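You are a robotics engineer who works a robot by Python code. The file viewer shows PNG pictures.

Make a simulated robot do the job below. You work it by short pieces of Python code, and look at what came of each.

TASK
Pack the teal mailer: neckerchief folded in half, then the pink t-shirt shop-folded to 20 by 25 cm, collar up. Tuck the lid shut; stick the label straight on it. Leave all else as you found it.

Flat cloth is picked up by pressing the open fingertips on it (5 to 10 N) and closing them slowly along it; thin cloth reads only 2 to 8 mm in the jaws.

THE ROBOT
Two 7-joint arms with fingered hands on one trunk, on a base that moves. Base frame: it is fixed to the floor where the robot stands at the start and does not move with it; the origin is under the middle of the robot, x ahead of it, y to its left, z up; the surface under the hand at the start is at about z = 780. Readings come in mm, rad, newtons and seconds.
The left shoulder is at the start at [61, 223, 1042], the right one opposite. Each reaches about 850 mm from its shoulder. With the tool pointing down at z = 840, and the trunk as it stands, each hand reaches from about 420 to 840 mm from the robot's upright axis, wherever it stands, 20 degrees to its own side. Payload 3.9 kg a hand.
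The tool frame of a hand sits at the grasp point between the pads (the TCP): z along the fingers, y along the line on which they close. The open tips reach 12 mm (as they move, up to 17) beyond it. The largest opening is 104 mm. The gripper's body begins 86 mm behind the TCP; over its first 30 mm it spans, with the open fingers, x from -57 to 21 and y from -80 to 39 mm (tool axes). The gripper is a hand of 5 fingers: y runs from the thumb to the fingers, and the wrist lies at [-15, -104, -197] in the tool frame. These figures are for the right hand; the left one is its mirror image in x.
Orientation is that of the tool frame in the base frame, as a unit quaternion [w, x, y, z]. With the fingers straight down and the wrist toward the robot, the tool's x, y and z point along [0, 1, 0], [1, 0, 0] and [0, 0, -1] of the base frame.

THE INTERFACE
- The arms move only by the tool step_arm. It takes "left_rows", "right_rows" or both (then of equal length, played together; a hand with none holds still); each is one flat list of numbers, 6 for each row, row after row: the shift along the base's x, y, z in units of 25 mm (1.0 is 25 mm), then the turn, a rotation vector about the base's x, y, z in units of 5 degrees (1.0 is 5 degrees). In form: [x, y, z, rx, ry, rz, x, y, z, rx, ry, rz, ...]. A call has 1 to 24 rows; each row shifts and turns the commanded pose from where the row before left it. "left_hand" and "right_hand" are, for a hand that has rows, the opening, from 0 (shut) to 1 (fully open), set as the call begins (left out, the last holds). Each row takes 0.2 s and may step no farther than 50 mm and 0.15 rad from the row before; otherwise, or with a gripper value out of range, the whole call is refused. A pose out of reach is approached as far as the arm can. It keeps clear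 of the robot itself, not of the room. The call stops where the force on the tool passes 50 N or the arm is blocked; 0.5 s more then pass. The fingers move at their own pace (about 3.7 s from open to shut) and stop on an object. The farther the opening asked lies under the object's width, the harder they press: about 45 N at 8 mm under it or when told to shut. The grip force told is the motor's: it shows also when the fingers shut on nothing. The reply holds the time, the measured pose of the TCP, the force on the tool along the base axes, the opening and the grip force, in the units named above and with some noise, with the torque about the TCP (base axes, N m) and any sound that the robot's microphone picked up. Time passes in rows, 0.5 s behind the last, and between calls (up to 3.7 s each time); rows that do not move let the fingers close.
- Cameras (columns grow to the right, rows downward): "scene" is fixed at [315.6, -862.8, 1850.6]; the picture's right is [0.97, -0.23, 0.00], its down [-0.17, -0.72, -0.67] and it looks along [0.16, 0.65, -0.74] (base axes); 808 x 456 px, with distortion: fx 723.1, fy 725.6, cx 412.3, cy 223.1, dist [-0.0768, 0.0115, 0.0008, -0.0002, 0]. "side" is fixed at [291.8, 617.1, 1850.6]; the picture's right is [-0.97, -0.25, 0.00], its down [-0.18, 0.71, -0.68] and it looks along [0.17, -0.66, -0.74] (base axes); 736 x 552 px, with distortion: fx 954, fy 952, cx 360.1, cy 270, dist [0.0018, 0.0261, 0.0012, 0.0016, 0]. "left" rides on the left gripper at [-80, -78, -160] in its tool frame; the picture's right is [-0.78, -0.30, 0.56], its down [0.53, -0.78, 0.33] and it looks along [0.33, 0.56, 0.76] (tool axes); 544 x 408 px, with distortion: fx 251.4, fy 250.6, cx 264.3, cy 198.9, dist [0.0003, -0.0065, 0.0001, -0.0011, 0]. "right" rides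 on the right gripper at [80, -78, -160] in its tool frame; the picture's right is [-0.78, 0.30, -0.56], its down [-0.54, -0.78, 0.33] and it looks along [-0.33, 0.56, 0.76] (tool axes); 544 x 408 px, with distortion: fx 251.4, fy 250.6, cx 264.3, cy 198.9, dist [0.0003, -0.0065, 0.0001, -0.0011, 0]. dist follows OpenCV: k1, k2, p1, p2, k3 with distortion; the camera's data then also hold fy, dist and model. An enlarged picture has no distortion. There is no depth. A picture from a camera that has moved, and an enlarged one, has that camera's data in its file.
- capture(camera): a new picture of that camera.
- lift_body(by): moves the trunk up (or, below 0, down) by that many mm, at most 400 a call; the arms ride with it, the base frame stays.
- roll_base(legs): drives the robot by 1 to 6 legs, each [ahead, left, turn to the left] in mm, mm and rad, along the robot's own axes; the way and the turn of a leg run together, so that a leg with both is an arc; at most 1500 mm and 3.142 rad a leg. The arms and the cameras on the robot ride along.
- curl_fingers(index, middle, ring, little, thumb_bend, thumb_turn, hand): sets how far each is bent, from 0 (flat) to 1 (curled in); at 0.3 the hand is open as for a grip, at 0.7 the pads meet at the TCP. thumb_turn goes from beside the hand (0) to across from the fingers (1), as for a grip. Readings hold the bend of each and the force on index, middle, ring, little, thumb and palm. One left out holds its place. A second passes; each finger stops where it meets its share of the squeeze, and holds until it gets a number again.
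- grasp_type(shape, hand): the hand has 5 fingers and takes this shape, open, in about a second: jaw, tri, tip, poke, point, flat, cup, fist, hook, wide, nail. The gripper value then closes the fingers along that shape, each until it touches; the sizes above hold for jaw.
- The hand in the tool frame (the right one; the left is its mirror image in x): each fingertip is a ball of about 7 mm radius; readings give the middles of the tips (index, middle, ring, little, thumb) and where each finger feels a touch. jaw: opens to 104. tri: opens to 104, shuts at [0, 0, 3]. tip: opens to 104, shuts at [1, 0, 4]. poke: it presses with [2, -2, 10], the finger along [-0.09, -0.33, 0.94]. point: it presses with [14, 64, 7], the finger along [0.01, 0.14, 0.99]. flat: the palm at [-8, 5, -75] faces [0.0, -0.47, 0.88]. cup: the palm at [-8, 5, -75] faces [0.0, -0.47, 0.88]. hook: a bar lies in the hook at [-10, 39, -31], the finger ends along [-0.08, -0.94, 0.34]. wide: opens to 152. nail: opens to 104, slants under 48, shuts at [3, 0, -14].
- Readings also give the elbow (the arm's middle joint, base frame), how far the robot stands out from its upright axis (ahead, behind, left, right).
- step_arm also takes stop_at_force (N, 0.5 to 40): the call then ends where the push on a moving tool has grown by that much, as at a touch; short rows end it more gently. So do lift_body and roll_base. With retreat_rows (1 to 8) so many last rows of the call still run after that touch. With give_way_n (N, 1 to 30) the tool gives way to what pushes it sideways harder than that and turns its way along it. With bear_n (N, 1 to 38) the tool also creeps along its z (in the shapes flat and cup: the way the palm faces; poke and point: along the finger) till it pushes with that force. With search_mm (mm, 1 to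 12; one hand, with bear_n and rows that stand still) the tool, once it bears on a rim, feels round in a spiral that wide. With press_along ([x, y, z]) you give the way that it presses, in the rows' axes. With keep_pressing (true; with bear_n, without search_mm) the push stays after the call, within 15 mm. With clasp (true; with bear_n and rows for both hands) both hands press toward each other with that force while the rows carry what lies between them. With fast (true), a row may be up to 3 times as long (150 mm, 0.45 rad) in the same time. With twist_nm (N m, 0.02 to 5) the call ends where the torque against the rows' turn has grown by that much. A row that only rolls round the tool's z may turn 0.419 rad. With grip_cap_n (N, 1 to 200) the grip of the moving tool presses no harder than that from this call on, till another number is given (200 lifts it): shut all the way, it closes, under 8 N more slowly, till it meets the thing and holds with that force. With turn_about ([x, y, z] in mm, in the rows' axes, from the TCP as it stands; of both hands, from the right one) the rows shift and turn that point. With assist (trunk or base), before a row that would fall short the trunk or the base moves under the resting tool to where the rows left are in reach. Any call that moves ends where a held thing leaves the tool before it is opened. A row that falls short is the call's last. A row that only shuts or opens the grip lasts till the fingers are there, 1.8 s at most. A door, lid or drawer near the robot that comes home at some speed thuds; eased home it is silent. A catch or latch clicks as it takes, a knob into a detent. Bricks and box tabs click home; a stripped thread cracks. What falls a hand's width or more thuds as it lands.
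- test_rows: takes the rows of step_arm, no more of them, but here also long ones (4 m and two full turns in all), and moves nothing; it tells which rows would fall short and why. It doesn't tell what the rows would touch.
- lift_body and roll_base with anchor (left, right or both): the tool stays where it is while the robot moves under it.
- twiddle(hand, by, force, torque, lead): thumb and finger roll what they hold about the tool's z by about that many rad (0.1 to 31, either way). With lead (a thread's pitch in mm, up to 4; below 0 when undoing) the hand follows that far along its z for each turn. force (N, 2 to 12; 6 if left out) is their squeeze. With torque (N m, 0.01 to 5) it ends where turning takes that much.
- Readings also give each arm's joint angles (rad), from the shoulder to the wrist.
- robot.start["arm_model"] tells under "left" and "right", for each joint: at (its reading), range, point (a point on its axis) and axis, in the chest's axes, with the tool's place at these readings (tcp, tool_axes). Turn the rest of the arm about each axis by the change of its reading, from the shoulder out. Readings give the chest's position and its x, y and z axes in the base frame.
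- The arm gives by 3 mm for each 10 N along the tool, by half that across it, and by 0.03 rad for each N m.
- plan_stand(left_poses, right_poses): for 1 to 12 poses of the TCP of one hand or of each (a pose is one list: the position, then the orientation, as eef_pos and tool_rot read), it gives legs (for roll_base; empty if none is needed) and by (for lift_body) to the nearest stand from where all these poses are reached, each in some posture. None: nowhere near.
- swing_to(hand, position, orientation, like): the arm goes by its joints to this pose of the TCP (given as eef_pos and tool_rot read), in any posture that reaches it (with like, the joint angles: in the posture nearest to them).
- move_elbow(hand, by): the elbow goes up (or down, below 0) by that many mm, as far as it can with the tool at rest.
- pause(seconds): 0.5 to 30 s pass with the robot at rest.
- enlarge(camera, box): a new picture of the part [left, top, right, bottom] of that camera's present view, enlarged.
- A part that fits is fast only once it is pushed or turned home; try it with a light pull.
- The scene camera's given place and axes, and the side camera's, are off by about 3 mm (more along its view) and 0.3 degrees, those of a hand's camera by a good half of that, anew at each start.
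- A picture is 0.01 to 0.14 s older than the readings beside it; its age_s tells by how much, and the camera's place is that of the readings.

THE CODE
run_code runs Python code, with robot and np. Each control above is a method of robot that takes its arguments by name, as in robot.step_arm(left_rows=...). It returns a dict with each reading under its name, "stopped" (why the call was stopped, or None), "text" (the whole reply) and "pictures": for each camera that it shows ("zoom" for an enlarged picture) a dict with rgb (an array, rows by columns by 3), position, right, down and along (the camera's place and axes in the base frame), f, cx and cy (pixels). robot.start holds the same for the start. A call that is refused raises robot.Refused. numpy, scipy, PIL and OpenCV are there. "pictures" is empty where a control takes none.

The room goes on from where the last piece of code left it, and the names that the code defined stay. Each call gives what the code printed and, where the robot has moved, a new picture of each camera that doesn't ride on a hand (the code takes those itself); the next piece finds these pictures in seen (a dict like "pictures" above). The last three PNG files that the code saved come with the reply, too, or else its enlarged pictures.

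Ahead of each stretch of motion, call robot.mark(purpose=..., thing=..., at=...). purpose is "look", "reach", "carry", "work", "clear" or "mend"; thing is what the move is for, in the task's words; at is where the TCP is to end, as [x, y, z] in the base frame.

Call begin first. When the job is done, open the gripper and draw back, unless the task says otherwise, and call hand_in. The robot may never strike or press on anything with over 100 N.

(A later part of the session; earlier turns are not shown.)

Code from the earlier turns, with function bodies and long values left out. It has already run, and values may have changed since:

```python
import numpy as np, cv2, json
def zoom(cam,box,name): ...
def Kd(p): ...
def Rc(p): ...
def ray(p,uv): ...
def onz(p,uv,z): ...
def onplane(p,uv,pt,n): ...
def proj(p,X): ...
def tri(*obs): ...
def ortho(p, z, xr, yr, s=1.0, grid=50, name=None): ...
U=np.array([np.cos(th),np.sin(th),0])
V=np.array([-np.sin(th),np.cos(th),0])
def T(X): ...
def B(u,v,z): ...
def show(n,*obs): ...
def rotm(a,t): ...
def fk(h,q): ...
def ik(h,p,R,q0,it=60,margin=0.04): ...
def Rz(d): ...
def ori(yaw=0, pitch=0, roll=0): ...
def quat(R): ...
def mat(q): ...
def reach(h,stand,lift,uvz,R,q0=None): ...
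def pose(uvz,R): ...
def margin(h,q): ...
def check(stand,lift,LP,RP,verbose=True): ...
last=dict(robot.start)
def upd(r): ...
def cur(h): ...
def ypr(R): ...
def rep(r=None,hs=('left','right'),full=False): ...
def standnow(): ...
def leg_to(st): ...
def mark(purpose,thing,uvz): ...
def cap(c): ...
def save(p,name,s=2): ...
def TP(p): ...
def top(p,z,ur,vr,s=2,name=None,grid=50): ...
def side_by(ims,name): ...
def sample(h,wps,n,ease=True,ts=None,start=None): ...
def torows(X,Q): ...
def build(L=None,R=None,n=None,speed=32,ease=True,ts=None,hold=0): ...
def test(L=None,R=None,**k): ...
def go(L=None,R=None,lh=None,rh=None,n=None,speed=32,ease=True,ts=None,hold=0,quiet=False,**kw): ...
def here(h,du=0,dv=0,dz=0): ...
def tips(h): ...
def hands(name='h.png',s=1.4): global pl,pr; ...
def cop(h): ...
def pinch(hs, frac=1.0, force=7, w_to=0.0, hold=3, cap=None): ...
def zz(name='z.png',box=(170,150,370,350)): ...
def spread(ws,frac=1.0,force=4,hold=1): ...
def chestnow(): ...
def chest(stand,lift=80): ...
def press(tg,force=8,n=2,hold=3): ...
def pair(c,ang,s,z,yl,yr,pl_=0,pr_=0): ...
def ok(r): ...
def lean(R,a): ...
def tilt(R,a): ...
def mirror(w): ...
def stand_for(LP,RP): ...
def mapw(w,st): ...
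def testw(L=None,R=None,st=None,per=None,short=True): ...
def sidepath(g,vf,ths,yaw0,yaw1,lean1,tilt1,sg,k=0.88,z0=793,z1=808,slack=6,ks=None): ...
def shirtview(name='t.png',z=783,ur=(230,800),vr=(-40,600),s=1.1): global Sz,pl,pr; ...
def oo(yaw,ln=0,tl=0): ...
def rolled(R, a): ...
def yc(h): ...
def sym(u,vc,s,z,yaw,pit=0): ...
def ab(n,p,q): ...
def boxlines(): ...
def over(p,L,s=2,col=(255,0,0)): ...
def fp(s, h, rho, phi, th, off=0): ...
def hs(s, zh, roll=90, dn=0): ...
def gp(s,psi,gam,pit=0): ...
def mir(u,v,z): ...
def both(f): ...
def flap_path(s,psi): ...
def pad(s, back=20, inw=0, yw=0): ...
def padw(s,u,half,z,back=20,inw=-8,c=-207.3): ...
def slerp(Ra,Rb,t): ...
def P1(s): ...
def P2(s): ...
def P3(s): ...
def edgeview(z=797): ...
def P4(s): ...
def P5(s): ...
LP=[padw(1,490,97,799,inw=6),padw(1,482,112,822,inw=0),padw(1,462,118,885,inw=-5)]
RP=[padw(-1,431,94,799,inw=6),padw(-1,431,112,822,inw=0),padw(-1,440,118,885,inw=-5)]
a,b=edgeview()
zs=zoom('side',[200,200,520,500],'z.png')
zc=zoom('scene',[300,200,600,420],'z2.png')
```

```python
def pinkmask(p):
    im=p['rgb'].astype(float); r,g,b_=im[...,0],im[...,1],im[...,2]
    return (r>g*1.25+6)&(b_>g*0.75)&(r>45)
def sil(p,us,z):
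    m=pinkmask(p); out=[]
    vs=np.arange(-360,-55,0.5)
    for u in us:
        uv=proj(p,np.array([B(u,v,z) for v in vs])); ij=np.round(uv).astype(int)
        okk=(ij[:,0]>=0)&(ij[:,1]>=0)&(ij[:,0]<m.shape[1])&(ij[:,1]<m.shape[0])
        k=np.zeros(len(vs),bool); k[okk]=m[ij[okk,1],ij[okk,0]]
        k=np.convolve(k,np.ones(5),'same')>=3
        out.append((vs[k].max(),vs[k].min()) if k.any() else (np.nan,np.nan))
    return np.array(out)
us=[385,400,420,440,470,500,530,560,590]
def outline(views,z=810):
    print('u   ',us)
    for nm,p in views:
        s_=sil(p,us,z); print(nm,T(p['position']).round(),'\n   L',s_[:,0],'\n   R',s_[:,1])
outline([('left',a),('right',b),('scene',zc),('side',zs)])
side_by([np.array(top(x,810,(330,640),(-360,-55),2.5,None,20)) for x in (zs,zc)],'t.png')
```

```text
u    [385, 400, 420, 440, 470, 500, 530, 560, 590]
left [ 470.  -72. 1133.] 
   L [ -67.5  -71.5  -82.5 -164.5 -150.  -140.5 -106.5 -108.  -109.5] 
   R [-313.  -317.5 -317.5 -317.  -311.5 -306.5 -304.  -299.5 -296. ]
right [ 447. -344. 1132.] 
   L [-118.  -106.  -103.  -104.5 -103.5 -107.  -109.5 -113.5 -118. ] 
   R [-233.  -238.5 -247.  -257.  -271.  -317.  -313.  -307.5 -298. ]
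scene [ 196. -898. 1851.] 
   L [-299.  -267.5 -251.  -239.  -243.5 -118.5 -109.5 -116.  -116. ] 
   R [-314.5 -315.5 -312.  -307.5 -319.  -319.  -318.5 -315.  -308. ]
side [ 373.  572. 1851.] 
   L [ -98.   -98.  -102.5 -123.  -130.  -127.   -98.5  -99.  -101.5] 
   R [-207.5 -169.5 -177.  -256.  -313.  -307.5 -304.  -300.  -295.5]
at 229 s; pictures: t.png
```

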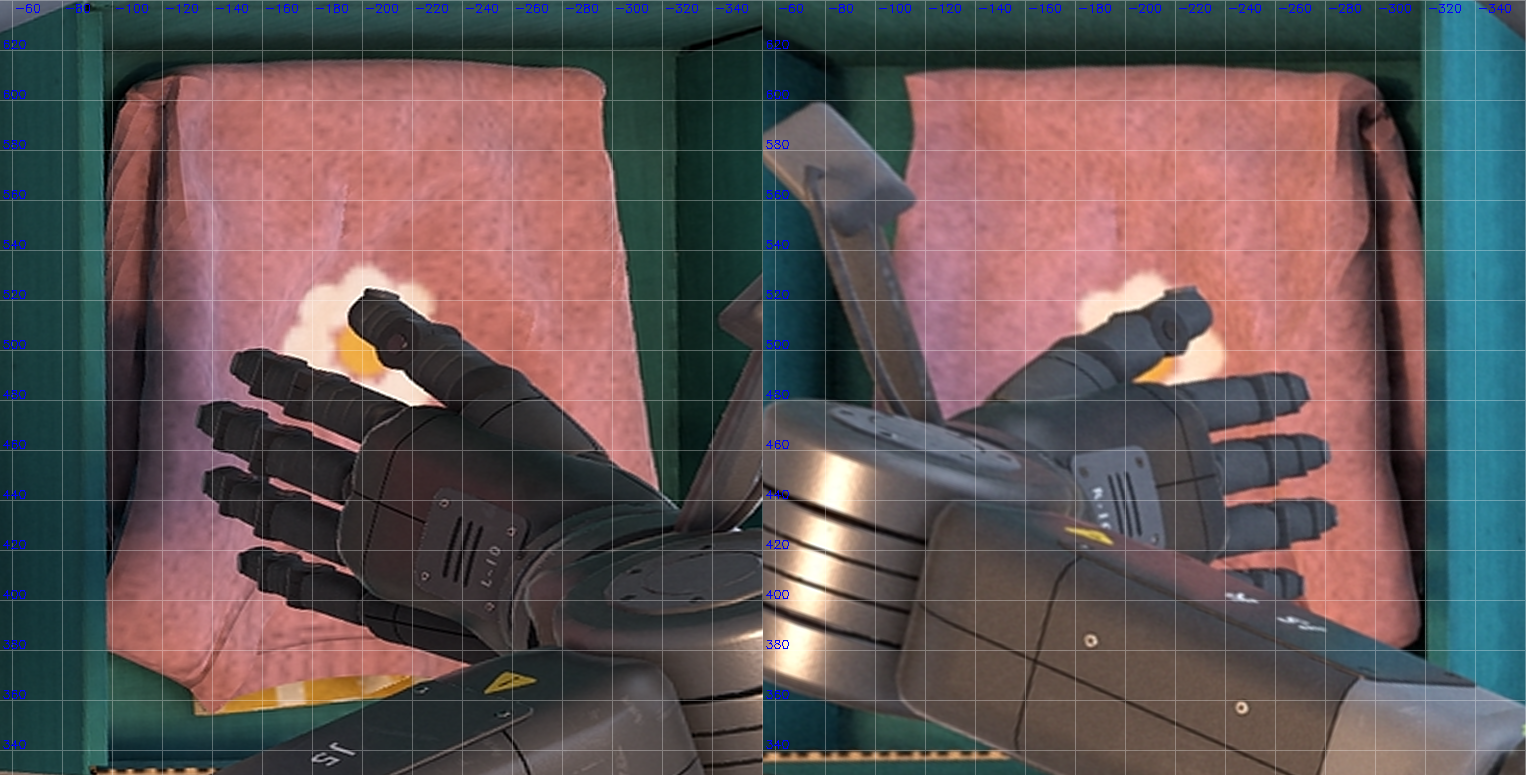

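```python
def rect(p,z,ur,vr,s=1.0):
    us_=np.arange(ur[1],ur[0],-1/s); vs_=np.arange(vr[1],vr[0],-1/s)
    UU,VV=np.meshgrid(us_,vs_,indexing='ij')
    P=UU[...,None]*U+VV[...,None]*V+np.array([0,0,z])
    uv=proj(p,P.reshape(-1,3)).reshape(UU.shape+(2,)).astype(np.float32)
    g=p['rgb'].astype(np.float32).mean(2)
    return cv2.remap(g,uv[...,0],uv[...,1],cv2.INTER_LINEAR), cv2.remap(pinkmask(p).astype(np.float32),uv[...,0],uv[...,1],cv2.INTER_NEAREST)
def sweep(views,ur=(345,625),vr=(-340,-75),zr=np.arange(785,850,1.5),sg=7):
    sc=[]
    for z in zr:
        I=[]
        for p in views:
            g,m=rect(p,z,ur,vr); g=np.log(g+10); g=cv2.GaussianBlur(g,(0,0),0.9)-cv2.GaussianBlur(g,(0,0),3)
            m=cv2.erode(m,np.ones((5,5),np.uint8)); g=np.clip(g,-.03,.03)*m; I.append((g,m))
        num=0;den=0
        for i in range(len(I)):
            for j in range(i):
                m=I[i][1]*I[j][1]; G=lambda x: cv2.GaussianBlur(x,(0,0),sg)
                w=G(m); n=G(I[i][0]*I[j][0])/np.sqrt(G(I[i][0]**2*m)*G(I[j][0]**2*m)+1e-12)
                num=num+n*w; den=den+w
        sc.append(num/(den+0.3))
    sc=np.array(sc); return zr[sc.argmax(0)],sc.max(0)
a2=robot.enlarge(camera='left',box=[215,60,415,300])['pictures']['zoom']; b2=robot.enlarge(camera='right',box=[110,60,310,300])['pictures']['zoom']
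H,S_=sweep([a2,b2,zs,zc])
np.set_printoptions(linewidth=200)
print('v   ',np.arange(-75,-340,-1)[20::15])
for i in range(10,280,20): print(625-i,np.where(S_[i,20::15]>0.25,H[i,20::15],0).round().astype(int))
```

```text
v    [ -95 -110 -125 -140 -155 -170 -185 -200 -215 -230 -245 -260 -275 -290 -305 -320 -335]
615 [  0 792 809 803 800 804 803 796 806 802 802 792 802 792 788   0   0]
595 [  0 804 818 842 826 818 818 818 816 815 832 814 832 816 803   0   0]
575 [  0 804 818   0   0   0 810 820 816 818 818 814   0 818 803   0   0]
555 [  0 804 821 815 810 810 810 808 814 814 815 814 818 820 814   0   0]
535 [  0 802 826 815 814 814 808 806 808   0 816 816   0 822 804 802   0]
515 [  0 806 824 816 815 821 810 839   0   0   0 821   0 824 803 802   0]
495 [  0   0 827 845 814 806   0   0   0 808   0 822 827 827 816 803   0]
475 [  0   0   0 846 808 806 806 808 806 806 808   0 850 836 818   0   0]
455 [  0   0   0   0   0 806 808 808 806 806 808 832 840 830 820   0   0]
435 [  0   0 826   0   0   0 808 808 808 809 812   0   0   0 820   0   0]
415 [  0 808 836   0   0   0 806 808 808 808   0 791   0 824 816   0   0]
395 [  0 803   0 844 803   0 797 797 797 808   0   0   0 822 814   0   0]
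375 [  0   0 798   0 803 792 792 794 797 808   0   0   0   0   0   0   0]
355 [0 0 0 0 0 0 0 0 0 0 0 0 0 0 0 0 0]
at 229 s; pictures: 504_zoom.png, 505_zoom.png
```

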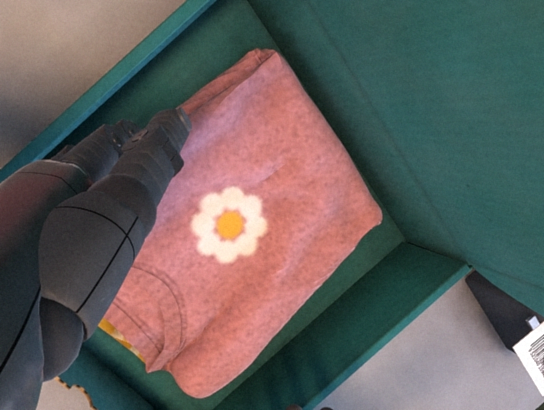

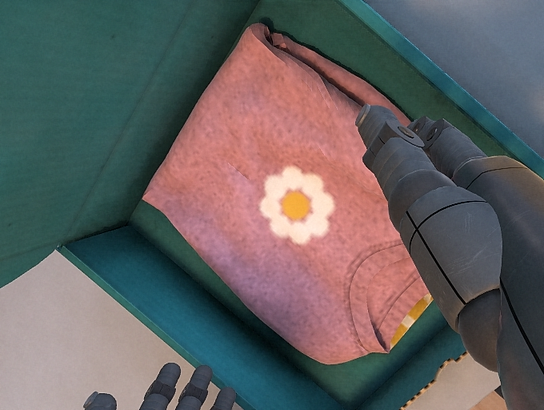

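```python
mark('reach','side flaps of the teal mailer\'s lid',tuple(fp(-1,232,28,0,0)))
def P6(s): return [((485,-207+s*125,1040),gp(s,45,0,-8))]
LP,RP=P6(1),P6(-1)
X,Q=sample('right',RP,8)
for x,R in zip(X,Q): print(T(x).round(),[tuple(T(x+R@np.array(t)).round().astype(int).tolist()) for t in (last['right_fingertips'][1],last['right_fingertips'][4])])
if ok(test(LP,RP)):
    go(LP,RP,speed=30)
    upd(robot.grasp_type(shape='jaw',hand='left')); r=upd(robot.grasp_type(shape='jaw',hand='right')); rep(r)
a=robot.enlarge(camera='left',box=[244,108,544,408])['pictures']['zoom']; b=robot.enlarge(camera='right',box=[0,108,300,408])['pictures']['zoom']
side_by([np.array(top(x,797,(330,640),(-360,-55),2.5,None,20)) for x in (a,b)],'t.png')
zs=zoom('side',[200,200,520,500],'z.png'); zc=zoom('scene',[300,200,600,420],'z2.png')
outline([('left',a),('right',b),('scene',zc),('side',zs)])
```

```text
[ 423. -251.  962.] [(439, -320, 884), (470, -322, 955)]
[ 427. -256.  966.] [(450, -324, 890), (478, -324, 963)]
[ 433. -264.  974.] [(469, -331, 902), (490, -327, 976)]
[ 442. -276.  986.] [(498, -339, 922), (508, -329, 998)]
[ 454. -292. 1001.] [(530, -344, 951), (525, -330, 1027)]
[ 466. -307. 1016.] [(558, -345, 982), (538, -330, 1055)]
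[ 476. -320. 1028.] [(575, -343, 1007), (544, -330, 1077)]
[ 481. -327. 1036.] [(585, -342, 1024), (547, -330, 1090)]
[ 485. -332. 1040.] [(589, -340, 1033), (548, -330, 1098)]
rows 15 | every row is in reach
left fingertips at the last pose, as now bent (base frame): [[589.0, -3.0, 1057.0], [597.0, 9.0, 1036.0], [586.0, 27.0, 1025.0], [564.0, 51.0, 1019.0], [553.0, -9.0, 1097.0]]
right fingertips at the last pose, as now bent (base frame): [[623.0, -249.0, 1057.0], [630.0, -258.0, 1034.0], [629.0, -280.0, 1025.0], [613.0, -308.0, 1020.0], [588.0, -254.0, 1097.0]]
t 232.6 stopped: None
   left joints allow a turn about the tool's z of : [1.92, -2.094]
   right joints allow a turn about the tool's z of : [2.094, -1.92]
  left [ 485.1  -82.2 1040.4] ypr [ -0.   -7.9 -45. ] F [-0.4 -0.5 -0.6] w 0.0 grip 0.1 ff [0.0, 0.1, 0.0, 0.1, 0.1, 0.0] elbow [ 174.  258. 1108.]
  right [ 485.  -332.2 1039.9] ypr [ 0.2 -8.1 45.2] F [-0.3  0.6  0.1] w 96.1 grip 0.1 ff [0.0, 0.1, 0.0, 0.0, 0.1, 0.0] elbow [ 165. -672. 1147.]
t 234.5 stopped: None
  left [ 484.8  -82.3 1040.3] ypr [  0.2  -8.1 -45.1] F [-0.4 -0.6 -0.7] w 95.8 grip 0.0 ff [0.0, 0.0, 0.0, 0.1, 0.0, 0.0] elbow [ 174.  258. 1108.]
  right [ 484.6 -332.1 1040. ] ypr [ 0.4 -7.8 45. ] F [-0.3  0.5 -0.8] w 98.3 grip 0.0 ff [0.1, 0.0, 0.0, 0.0, 0.1, 0.0] elbow [ 165. -672. 1147.]
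z.png (550, 736, 3) 1746.8 368.4 128.5
z2.png (455, 808, 3) 1487.0 325.1 47.6
u    [385, 400, 420, 440, 470, 500, 530, 560, 590]
left [ 431.  -20. 1216.] 
   L [ -95.   -97.  -101.5 -163.5 -141.  -125.  -121.5 -116.5 -107.5] 
   R [-312.5 -314.  -315.5 -313.  -308.5 -304.  -302.  -297.  -292.5]
right [ 429. -395. 1217.] 
   L [-113.  -106.  -102.5 -101.5 -100.5 -106.5 -108.5 -114.5 -116.5] 
   R [-313.5 -313.5 -311.5 -243.  -266.5 -280.5 -283.  -288.  -292.5]
scene [ 196. -898. 1851.] 
   L [-109.  -104.   -99.5  -99.   -98.5 -102.5 -105.5 -109.5 -115. ] 
   R [-314.5 -315.5 -300.  -282.5 -245.5 -194.5 -161.5 -130.5 -308. ]
side [ 373.  572. 1851.] 
   L [-257.  -103.  -101.5  -98.5  -97.5  -97.5  -97.5  -98.  -101.5] 
   R [-312.5 -316.  -319.  -317.5 -144.  -307.5 -305.  -300.  -183. ]
at 236 s; pictures: scene, side, t.png, z.png, z2.png
```

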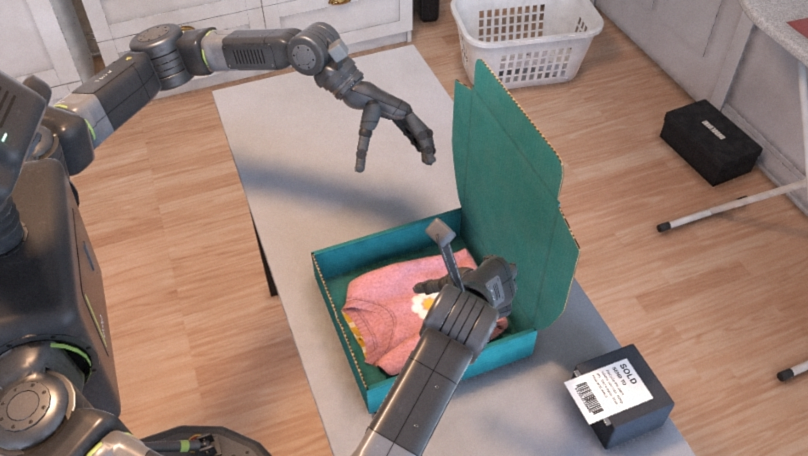

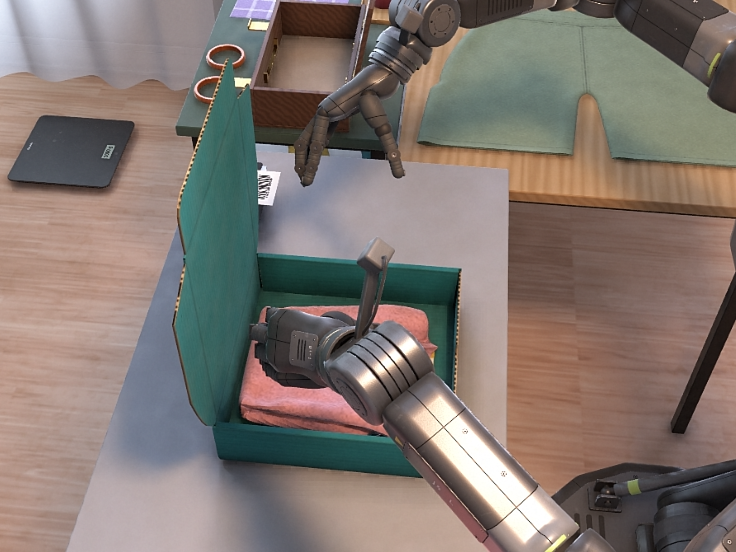

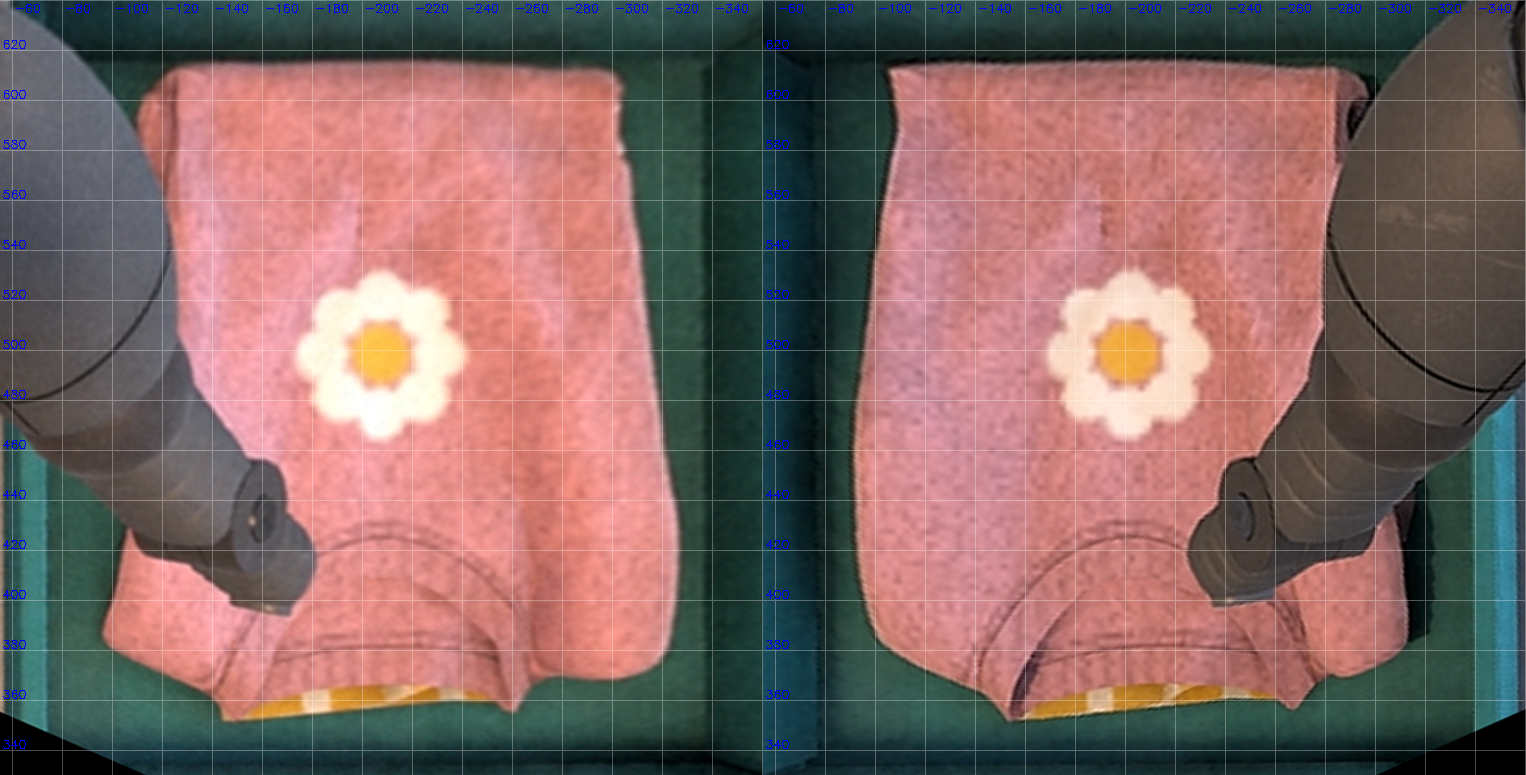

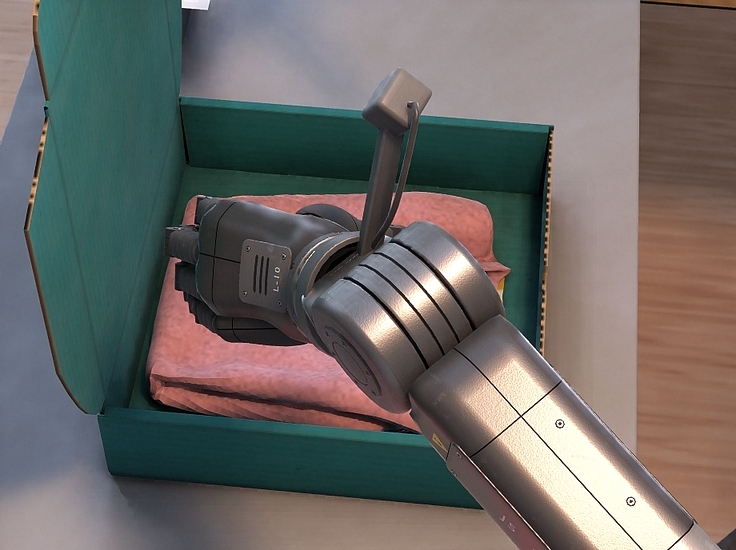

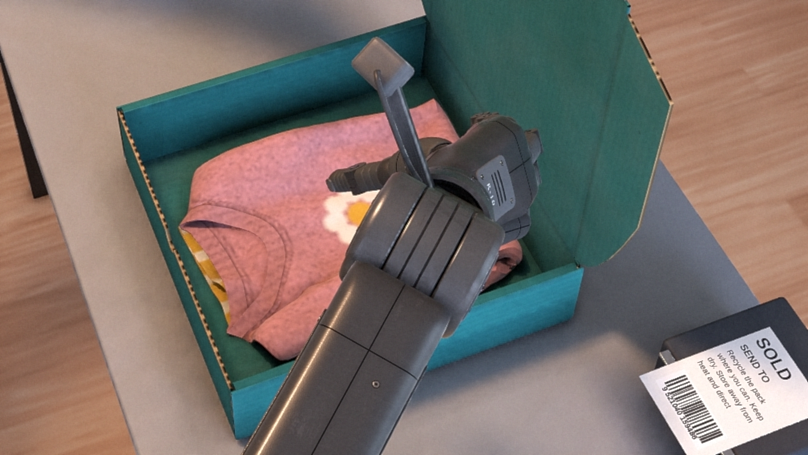

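```python
def P7(s): return [((535,-207+s*215,1072),gp(s,45,0,-4)),((624,-207+s*232,1091),gp(s,45,0))]
LP,RP=P7(1),P7(-1)
X,Q=sample('right',RP,9); print([tuple(T(x).round().astype(int).tolist()) for x in X])
if ok(test(LP,RP)):
    go(LP,RP,lh=0.36,rh=0.36,n=11)
hands('c.png'); zs=zoom('side',[200,200,520,500],'z.png'); zc=zoom('scene',[300,200,600,420],'z2.png')
outline([('scene',zc),('side',zs)])
```

```text
[(485, -332, 1040), (487, -344, 1043), (492, -362, 1049), (501, -387, 1056), (518, -412, 1066), (542, -424, 1074), (571, -430, 1082), (595, -435, 1086), (613, -437, 1089), (624, -439, 1091)]
rows 6 | every row is in reach
left fingertips at the last pose, as now bent (base frame): [[674.0, 112.0, 1094.0], [673.0, 122.0, 1081.0], [671.0, 137.0, 1071.0], [666.0, 161.0, 1075.0], [557.0, 101.0, 1091.0]]
right fingertips at the last pose, as now bent (base frame): [[732.0, -337.0, 1093.0], [738.0, -348.0, 1081.0], [741.0, -362.0, 1072.0], [741.0, -387.0, 1075.0], [619.0, -358.0, 1091.0]]
t 241.7 stopped: None
   left joints allow a turn about the tool's z of : [0.524, -0.873]
   right joints allow a turn about the tool's z of : [0.873, -0.524]
  left [ 623.6   25.1 1092.1] ypr [ -0.3  -0.1 -45.2] F [-0.3 -0.4 -0.6] w 37.4 grip 0.1 ff [0.0, 0.0, 0.0, 0.0, 0.0, 0.0] elbow [ 226.  194. 1138.]
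  right [ 624.3 -439.6 1091.7] ypr [-0.  -0.3 45. ] F [-0.4  0.1  0.1] w 37.8 grip 0.0 ff [0.0, 0.0, 0.0, 0.1, 0.1, 0.0] elbow [ 222. -607. 1159.]
z.png (550, 736, 3) 1746.8 368.4 128.5
z2.png (455, 808, 3) 1487.0 325.1 47.6
u    [385, 400, 420, 440, 470, 500, 530, 560, 590]
scene [ 196. -898. 1851.] 
   L [-109.  -104.   -99.5  -99.   -98.5 -101.5 -105.5 -111.  -116. ] 
   R [-314.5 -315.5 -312.  -307.5 -319.  -318.5 -318.5 -315.  -308. ]
side [ 373.  572. 1851.] 
   L [ -98.   -98.  -101.5  -98.5  -97.5 -108.5 -116.  -135.  -150. ] 
   R [-312.5 -316.  -319.  -317.5 -313.  -307.5 -305.  -300.  -295.5]
at 242 s; pictures: scene, side, c.png, z.png, z2.png
```

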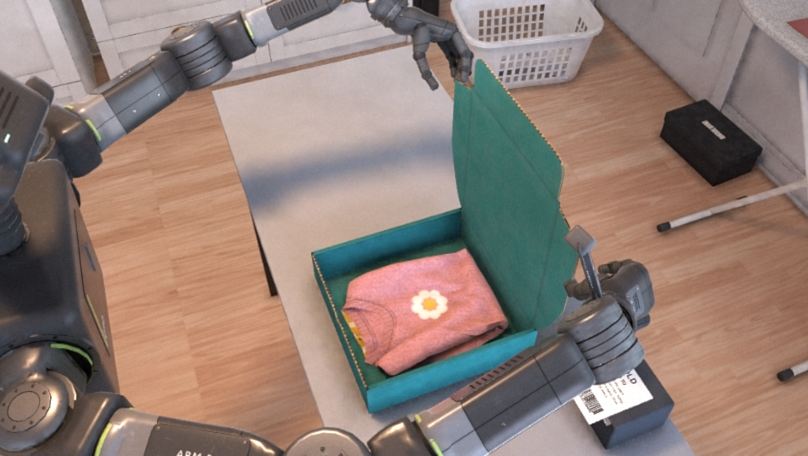

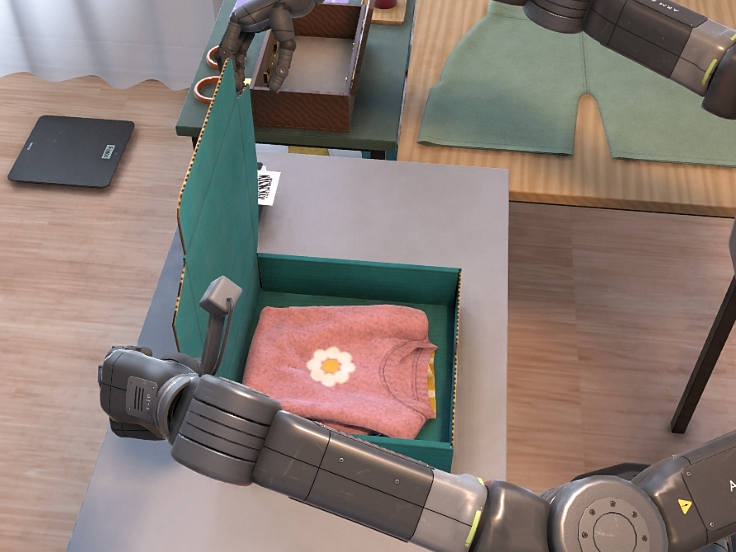

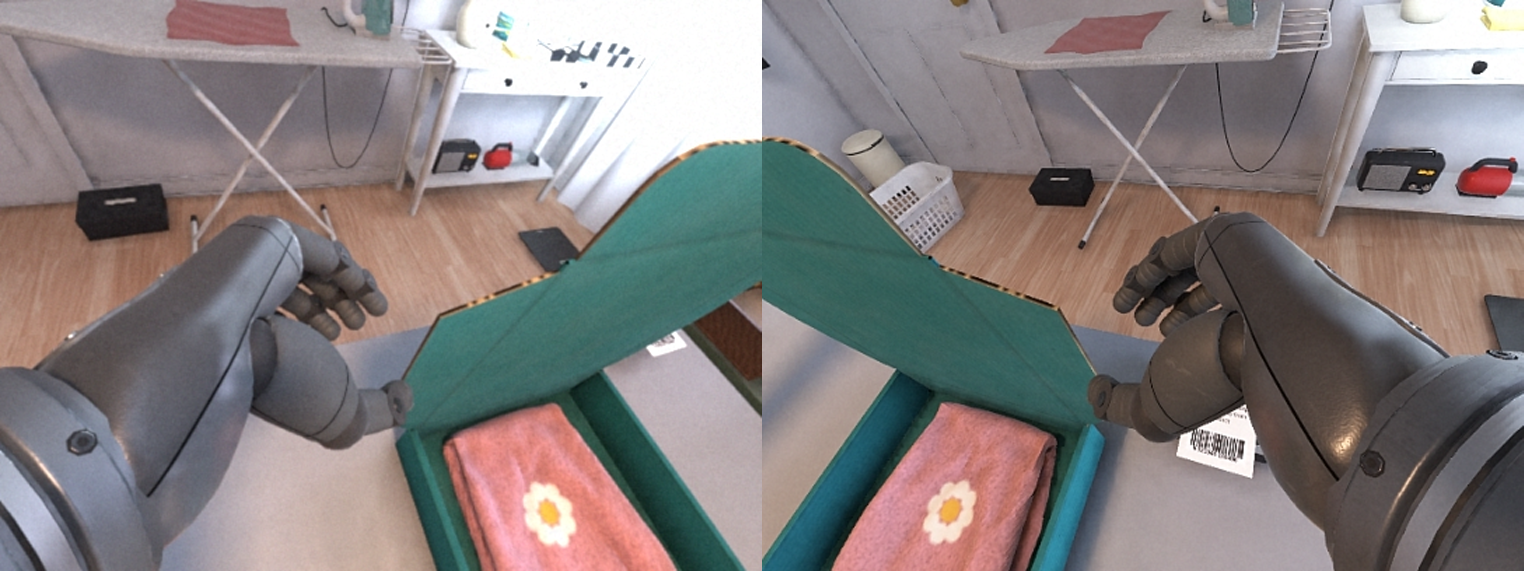

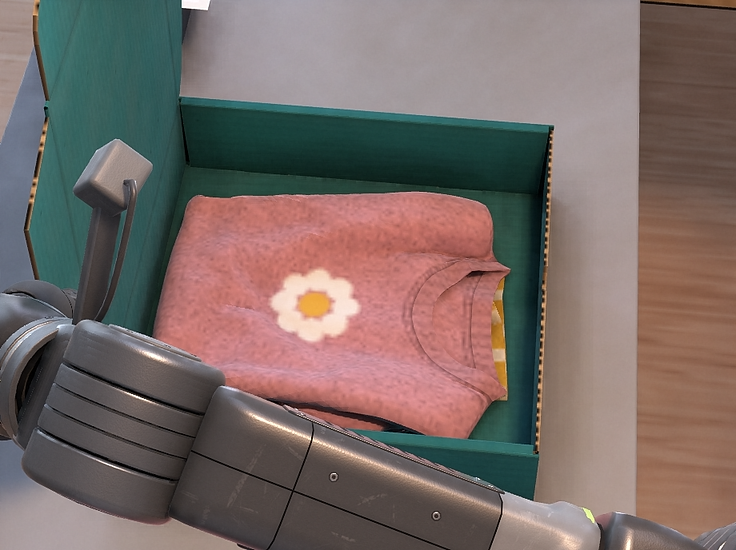

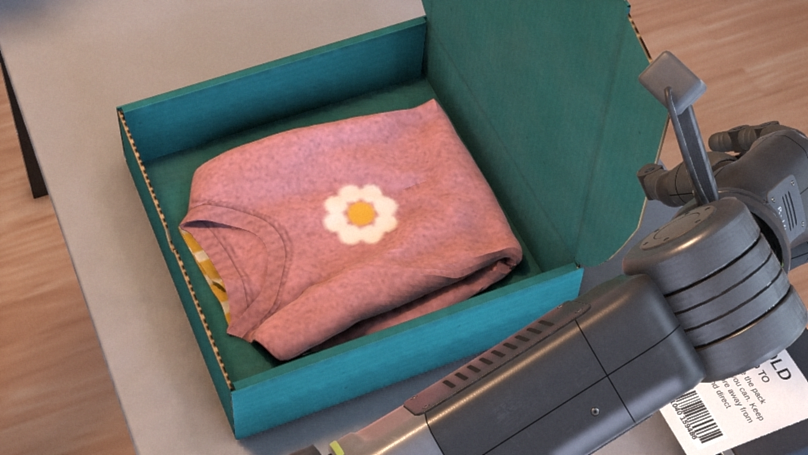

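```python
a=robot.enlarge(camera='left',box=[270,130,470,330])['pictures']['zoom']; b=robot.enlarge(camera='right',box=[60,130,260,330])['pictures']['zoom']
side_by([cv2.resize(x['rgb'],None,fx=1.4,fy=1.4,interpolation=cv2.INTER_CUBIC) for x in(a,b)],'z2.png')
z1=zoom('side',[150,40,300,130],'z.png'); z3=zoom('side',[130,230,260,350],'z3.png')
```

```text
z.png (550, 736, 3) 4673.0 1030.7 1184.4
z3.png (550, 736, 3) 4362.3 1123.5 183.7
at 242 s; pictures: z2.png, z.png, z3.png
```

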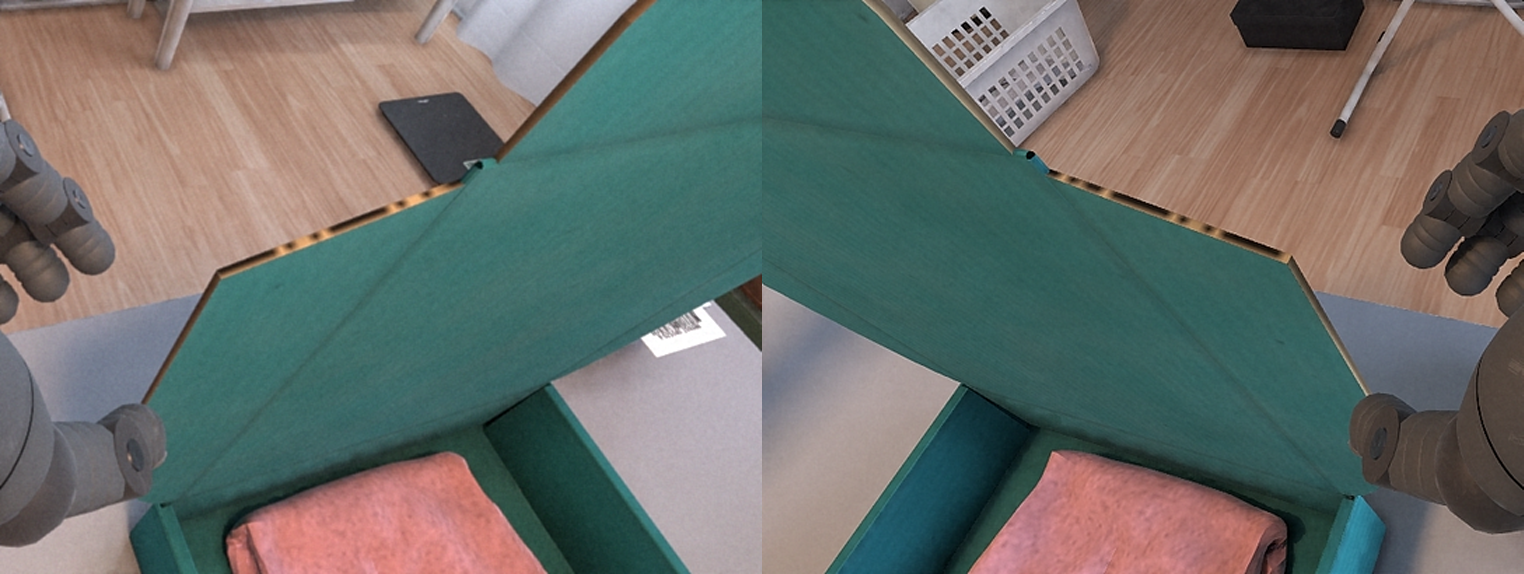

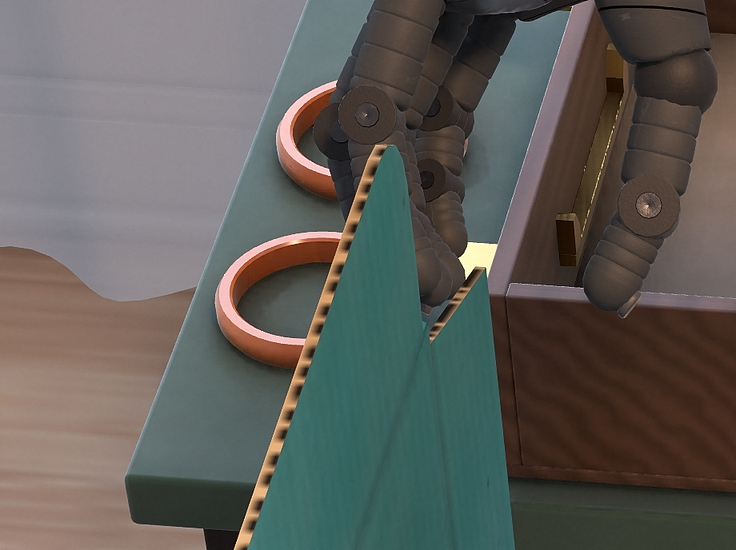

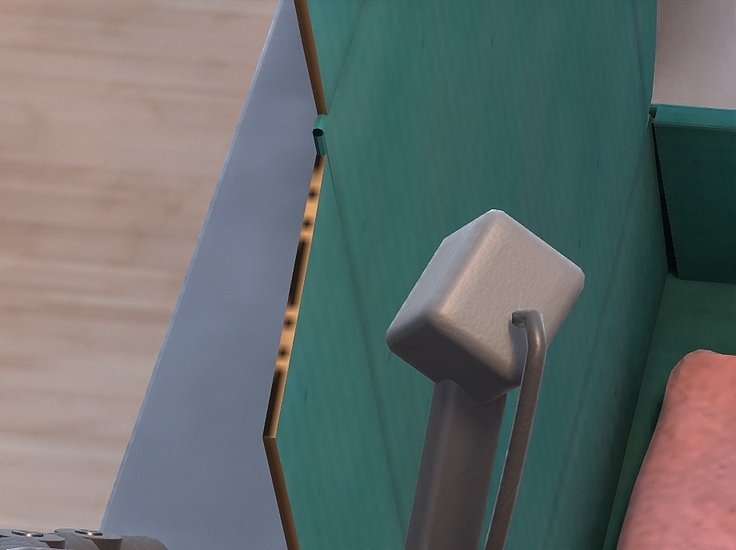

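```python
s=1.4
A_=lambda x,y:(a,(x/s,y/s)); B_=lambda x,y:(b,((x-762)/s,y/s))
show('L outer',A_(220,276),(z3,(270,437)))
show('L inner',A_(463,185),(z3,(321,155)))
show('L lidcorner',A_(479,165),(z3,(318,133)))
show('R outer',B_(1289,260),(z1,(484,269)))
show('R inner',B_(1049,172),(z1,(429,342)))
for nm,o in (('Lout',A_(221,279)),('Lin',A_(464,187)),('Lcorner',A_(479,165)),('Lcrease',A_(300,356)),('Lhinge',A_(166,506)),('Rout',B_(1287,263)),('Rin',B_(1048,176)),('Rcorner',B_(1031,155)),('Rcrease',B_(1230,368)),('Rhinge',B_(1352,497))):
    print(nm,[T(onplane(*o,B(u,0,0),U)) for u in (622,625)])
```

```text
L outer [ 622.1   74.6 1107.9] table [ 626.5  -10.5 1107.9] [1.9, 1.9]
L inner [ 636.7    1.6 1122.3] table [ 631.   -84.8 1122.3] [1.3, 1.3]
L lidcorner [ 634.4    5.4 1134. ] table [ 629.3  -80.7 1134. ] [1.0, 1.0]
R outer [ 674.9 -317.  1117.1] table [ 625.6 -405.7 1117.1] [1.6, 1.6]
R inner [ 666.2 -255.8 1140. ] table [ 625.3 -343.8 1140. ] [1.8, 1.8]
Lout [array([ 622. ,   -6.7, 1111.5]), array([ 625. ,  -10.2, 1105.5])]
Lin [array([ 622. ,  -70.4, 1135.1]), array([ 625. ,  -76.6, 1130. ])]
Lcorner [array([ 622. ,  -68.3, 1144.4]), array([ 625. ,  -74.4, 1139.6])]
Lcrease [array([ 622. ,  -65.9, 1037.3]), array([ 625. ,  -71.9, 1028.3])]
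Lhinge [array([622. , -67.4, 839.1]), array([625. , -73.4, 822.1])]
Rout [array([ 622. , -406.9, 1118.8]), array([ 625. , -403.3, 1113. ])]
Rin [array([ 622. , -345.3, 1140. ]), array([ 625. , -339.3, 1135.1])]
Rcorner [array([ 622. , -346.1, 1148.4]), array([ 625. , -340.2, 1143.8])]
Rcrease [array([ 622. , -348.6, 1027. ]), array([ 625. , -342.8, 1017.6])]
Rhinge [array([ 622. , -353.3,  861.9]), array([ 625. , -347.6,  845.9])]
at 242 s; pictures: none, as the robot has not moved
```

```python
HU=624.5; VCR={1:-70.,-1:-345.5}
LP=[(tuple(fp(1,230,28,0,0)),gp(1,45,0))]; RP=[(tuple(fp(-1,230,28,0,0)),gp(-1,45,0))]
if ok(test(LP,RP)):
    go(LP,RP,lh=0.2,rh=0.2,n=4,quiet=True)
    r=upd(robot.step_arm(left_rows=[0.]*6*5,right_rows=[0.]*6*5,left_hand=0,right_hand=0,grip_cap_n=14)); rep(r,full=True)
hands('c.png')
```

```text
rows 2 | every row is in reach
left fingertips at the last pose, as now bent (base frame): [[652.0, 40.0, 1090.0], [650.0, 52.0, 1078.0], [648.0, 66.0, 1068.0], [648.0, 85.0, 1067.0], [599.0, 37.0, 1086.0]]
right fingertips at the last pose, as now bent (base frame): [[694.0, -275.0, 1091.0], [696.0, -287.0, 1079.0], [698.0, -301.0, 1069.0], [703.0, -319.0, 1068.0], [643.0, -287.0, 1087.0]]
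t 245.1 stopped: None
   left_mean force : [-0.18, -0.65, -0.5]
   left_touch : [[-7.1, -0.2, 2.4], [11.0, -0.9, 3.8], [28.3, -1.2, 1.5], None, [0.1, -3.0, 3.0]]
   right_mean force : [-0.28, 0.1, 0.03]
   right_touch : [[5.4, 0.0, 3.4], [-11.4, -0.7, 4.1], [-27.0, -1.5, 0.8], [-39.1, -2.2, -8.4], [0.2, -2.8, 2.2]]
   left joints allow a turn about the tool's z of : [0.698, -1.047]
   right joints allow a turn about the tool's z of : [1.047, -0.698]
  left [ 625.1  -42.4 1088. ] ypr [  0.    0.  -45.1] F [-0.1 -0.8 -0.6] w 0.4 grip 13.2 ff [6.4, 2.9, 3.3, 0.1, 12.4, 0.0] elbow [ 235.  180. 1137.]
     tips [[-5.9, 4.4, 3.1], [10.9, 5.7, 2.5], [27.6, 5.1, 0.4], [43.6, 3.8, -11.5], [-0.7, -8.0, 2.9]] q [1.635, 0.552, -1.187, 0.911, 1.761, -0.981, 0.518]
  right [ 624.6 -373.  1089.8] ypr [ 0.3  0.7 45.1] F [-0.2  0.3 -0.1] w 0.0 grip 14.2 ff [6.1, 3.8, 2.1, 0.4, 12.1, 0.0] elbow [ 227. -597. 1159.]
     tips [[5.8, 5.5, 3.5], [-11.5, 4.9, 3.9], [-27.1, 4.5, 0.6], [-42.8, 2.2, -11.8], [-0.2, -8.2, 2.3]] q [1.733, 0.625, -1.421, 0.937, 1.967, -0.892, 0.475]
at 245 s; pictures: scene, side, c.png
```

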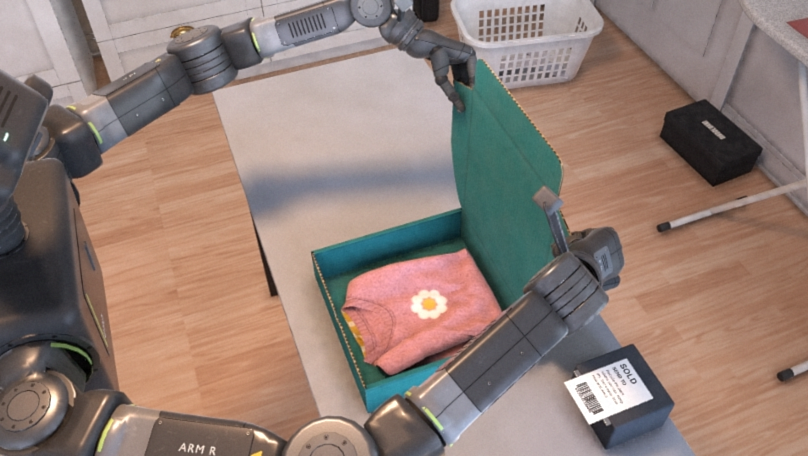

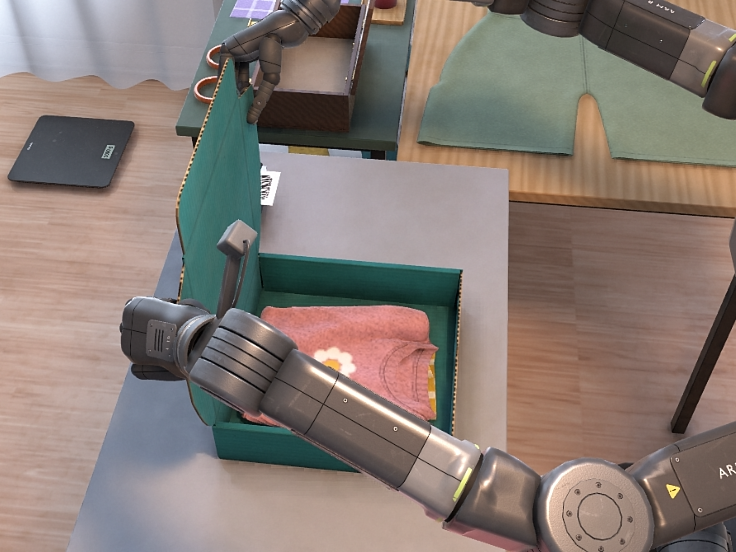

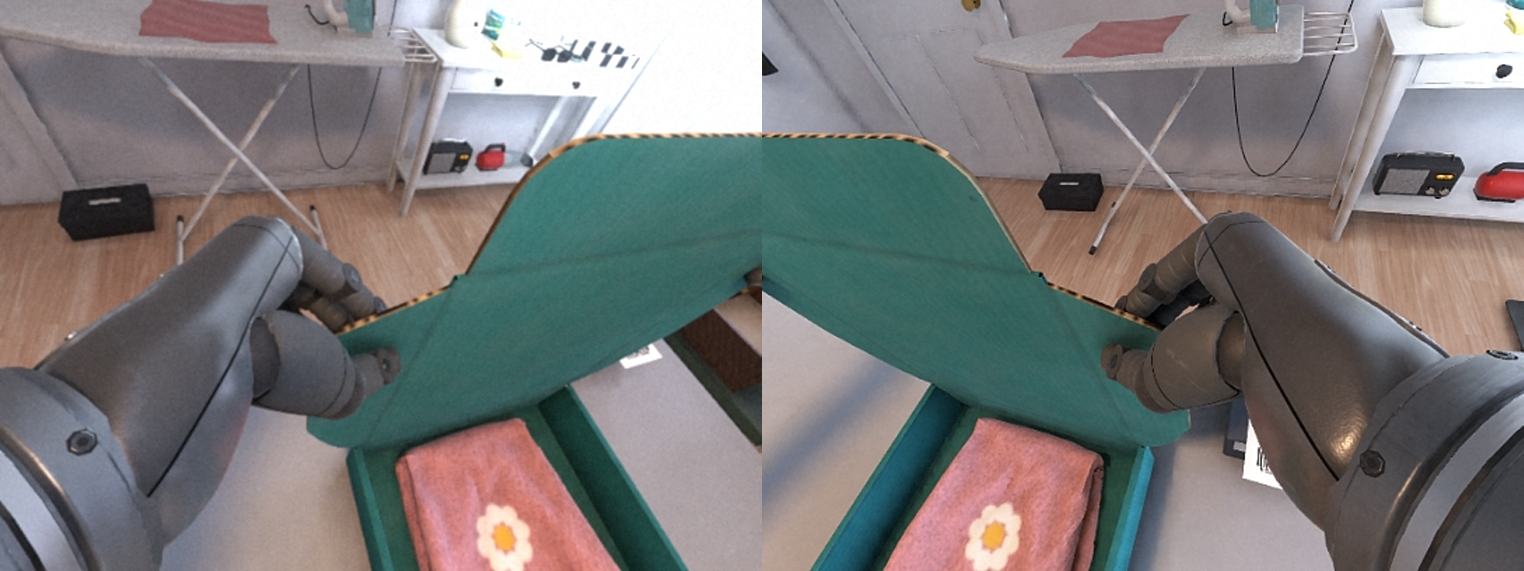

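```python
mark('work','side flaps of the teal mailer\'s lid (fold in)',tuple(fp(-1,230,28,52,0)))
def P8(s): return [(tuple(fp(s,230,28,p,0)),gp(s,45,p)) for p in (13,26,39,52)]
LP,RP=P8(1),P8(-1)
if ok(test(LP,RP)):
    r=go(LP,RP,n=10,hold=2)
print(last['left_wrist_torque'],last['right_wrist_torque'],last['left_fingertips'],last['right_fingertips'])
hands('c.png'); zc=zoom('scene',[400,40,640,360],'z2.png')
```

```text
rows 10 | every row is in reach
left fingertips at the last pose, as now bent (base frame): [[612.0, 31.0, 1091.0], [602.0, 37.0, 1079.0], [589.0, 43.0, 1069.0], [572.0, 53.0, 1067.0], [603.0, 21.0, 1088.0]]
right fingertips at the last pose, as now bent (base frame): [[655.0, -276.0, 1090.0], [646.0, -285.0, 1078.0], [636.0, -294.0, 1069.0], [621.0, -307.0, 1067.0], [642.0, -271.0, 1087.0]]
t 247.6 stopped: None
   left_mean force : [-0.73, 3.12, -0.94]
   left_touch : [[-5.5, -0.5, 3.1], [11.1, -0.5, 3.2], [27.5, 0.2, 0.9], [42.5, 1.4, -12.5], [-0.6, -3.3, 2.7]]
   right_mean force : [-0.15, -3.94, 2.11]
   right_touch : [[5.0, -0.3, 2.7], [-10.6, -0.3, 3.2], [-28.1, 1.9, -0.6], [-42.4, 3.2, -7.0], [0.0, -2.7, 2.0]]
   left joints allow a turn about the tool's z of : [3.142, -1.745]
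   right joints allow a turn about the tool's z of : [1.745, -3.142]
  left [ 601.7  -50.6 1089.3] ypr [ 51.2   1.3 -44.9] F [-0.1  3.1 -0.8] w 1.1 grip 13.5 ff [4.8, 3.3, 5.3, 1.5, 12.4, 0.0] elbow [ 226.  189. 1171.]
  right [ 602.3 -365.4 1090.3] ypr [-51.9   0.1  45.1] F [-0.5 -3.7  2.4] w 0.0 grip 14.2 ff [3.9, 4.8, 6.1, 3.4, 13.1, 0.0] elbow [ 211. -597. 1230.]
[0.17, -0.11, -0.17] [-0.2, -0.09, 0.2] [[-5.9, 4.4, 3.1], [10.9, 5.7, 2.5], [27.9, 5.3, 1.0], [43.4, 4.9, -12.6], [0.2, -7.8, 2.3]] [[6.5, 4.5, 2.6], [-11.5, 4.9, 3.9], [-28.3, 6.6, 1.0], [-44.2, 1.5, -12.4], [-0.5, -9.3, 3.0]]
z2.png (455, 808, 3) 1020.1 249.8 260.9
at 248 s; pictures: scene, side, c.png, z2.png
```

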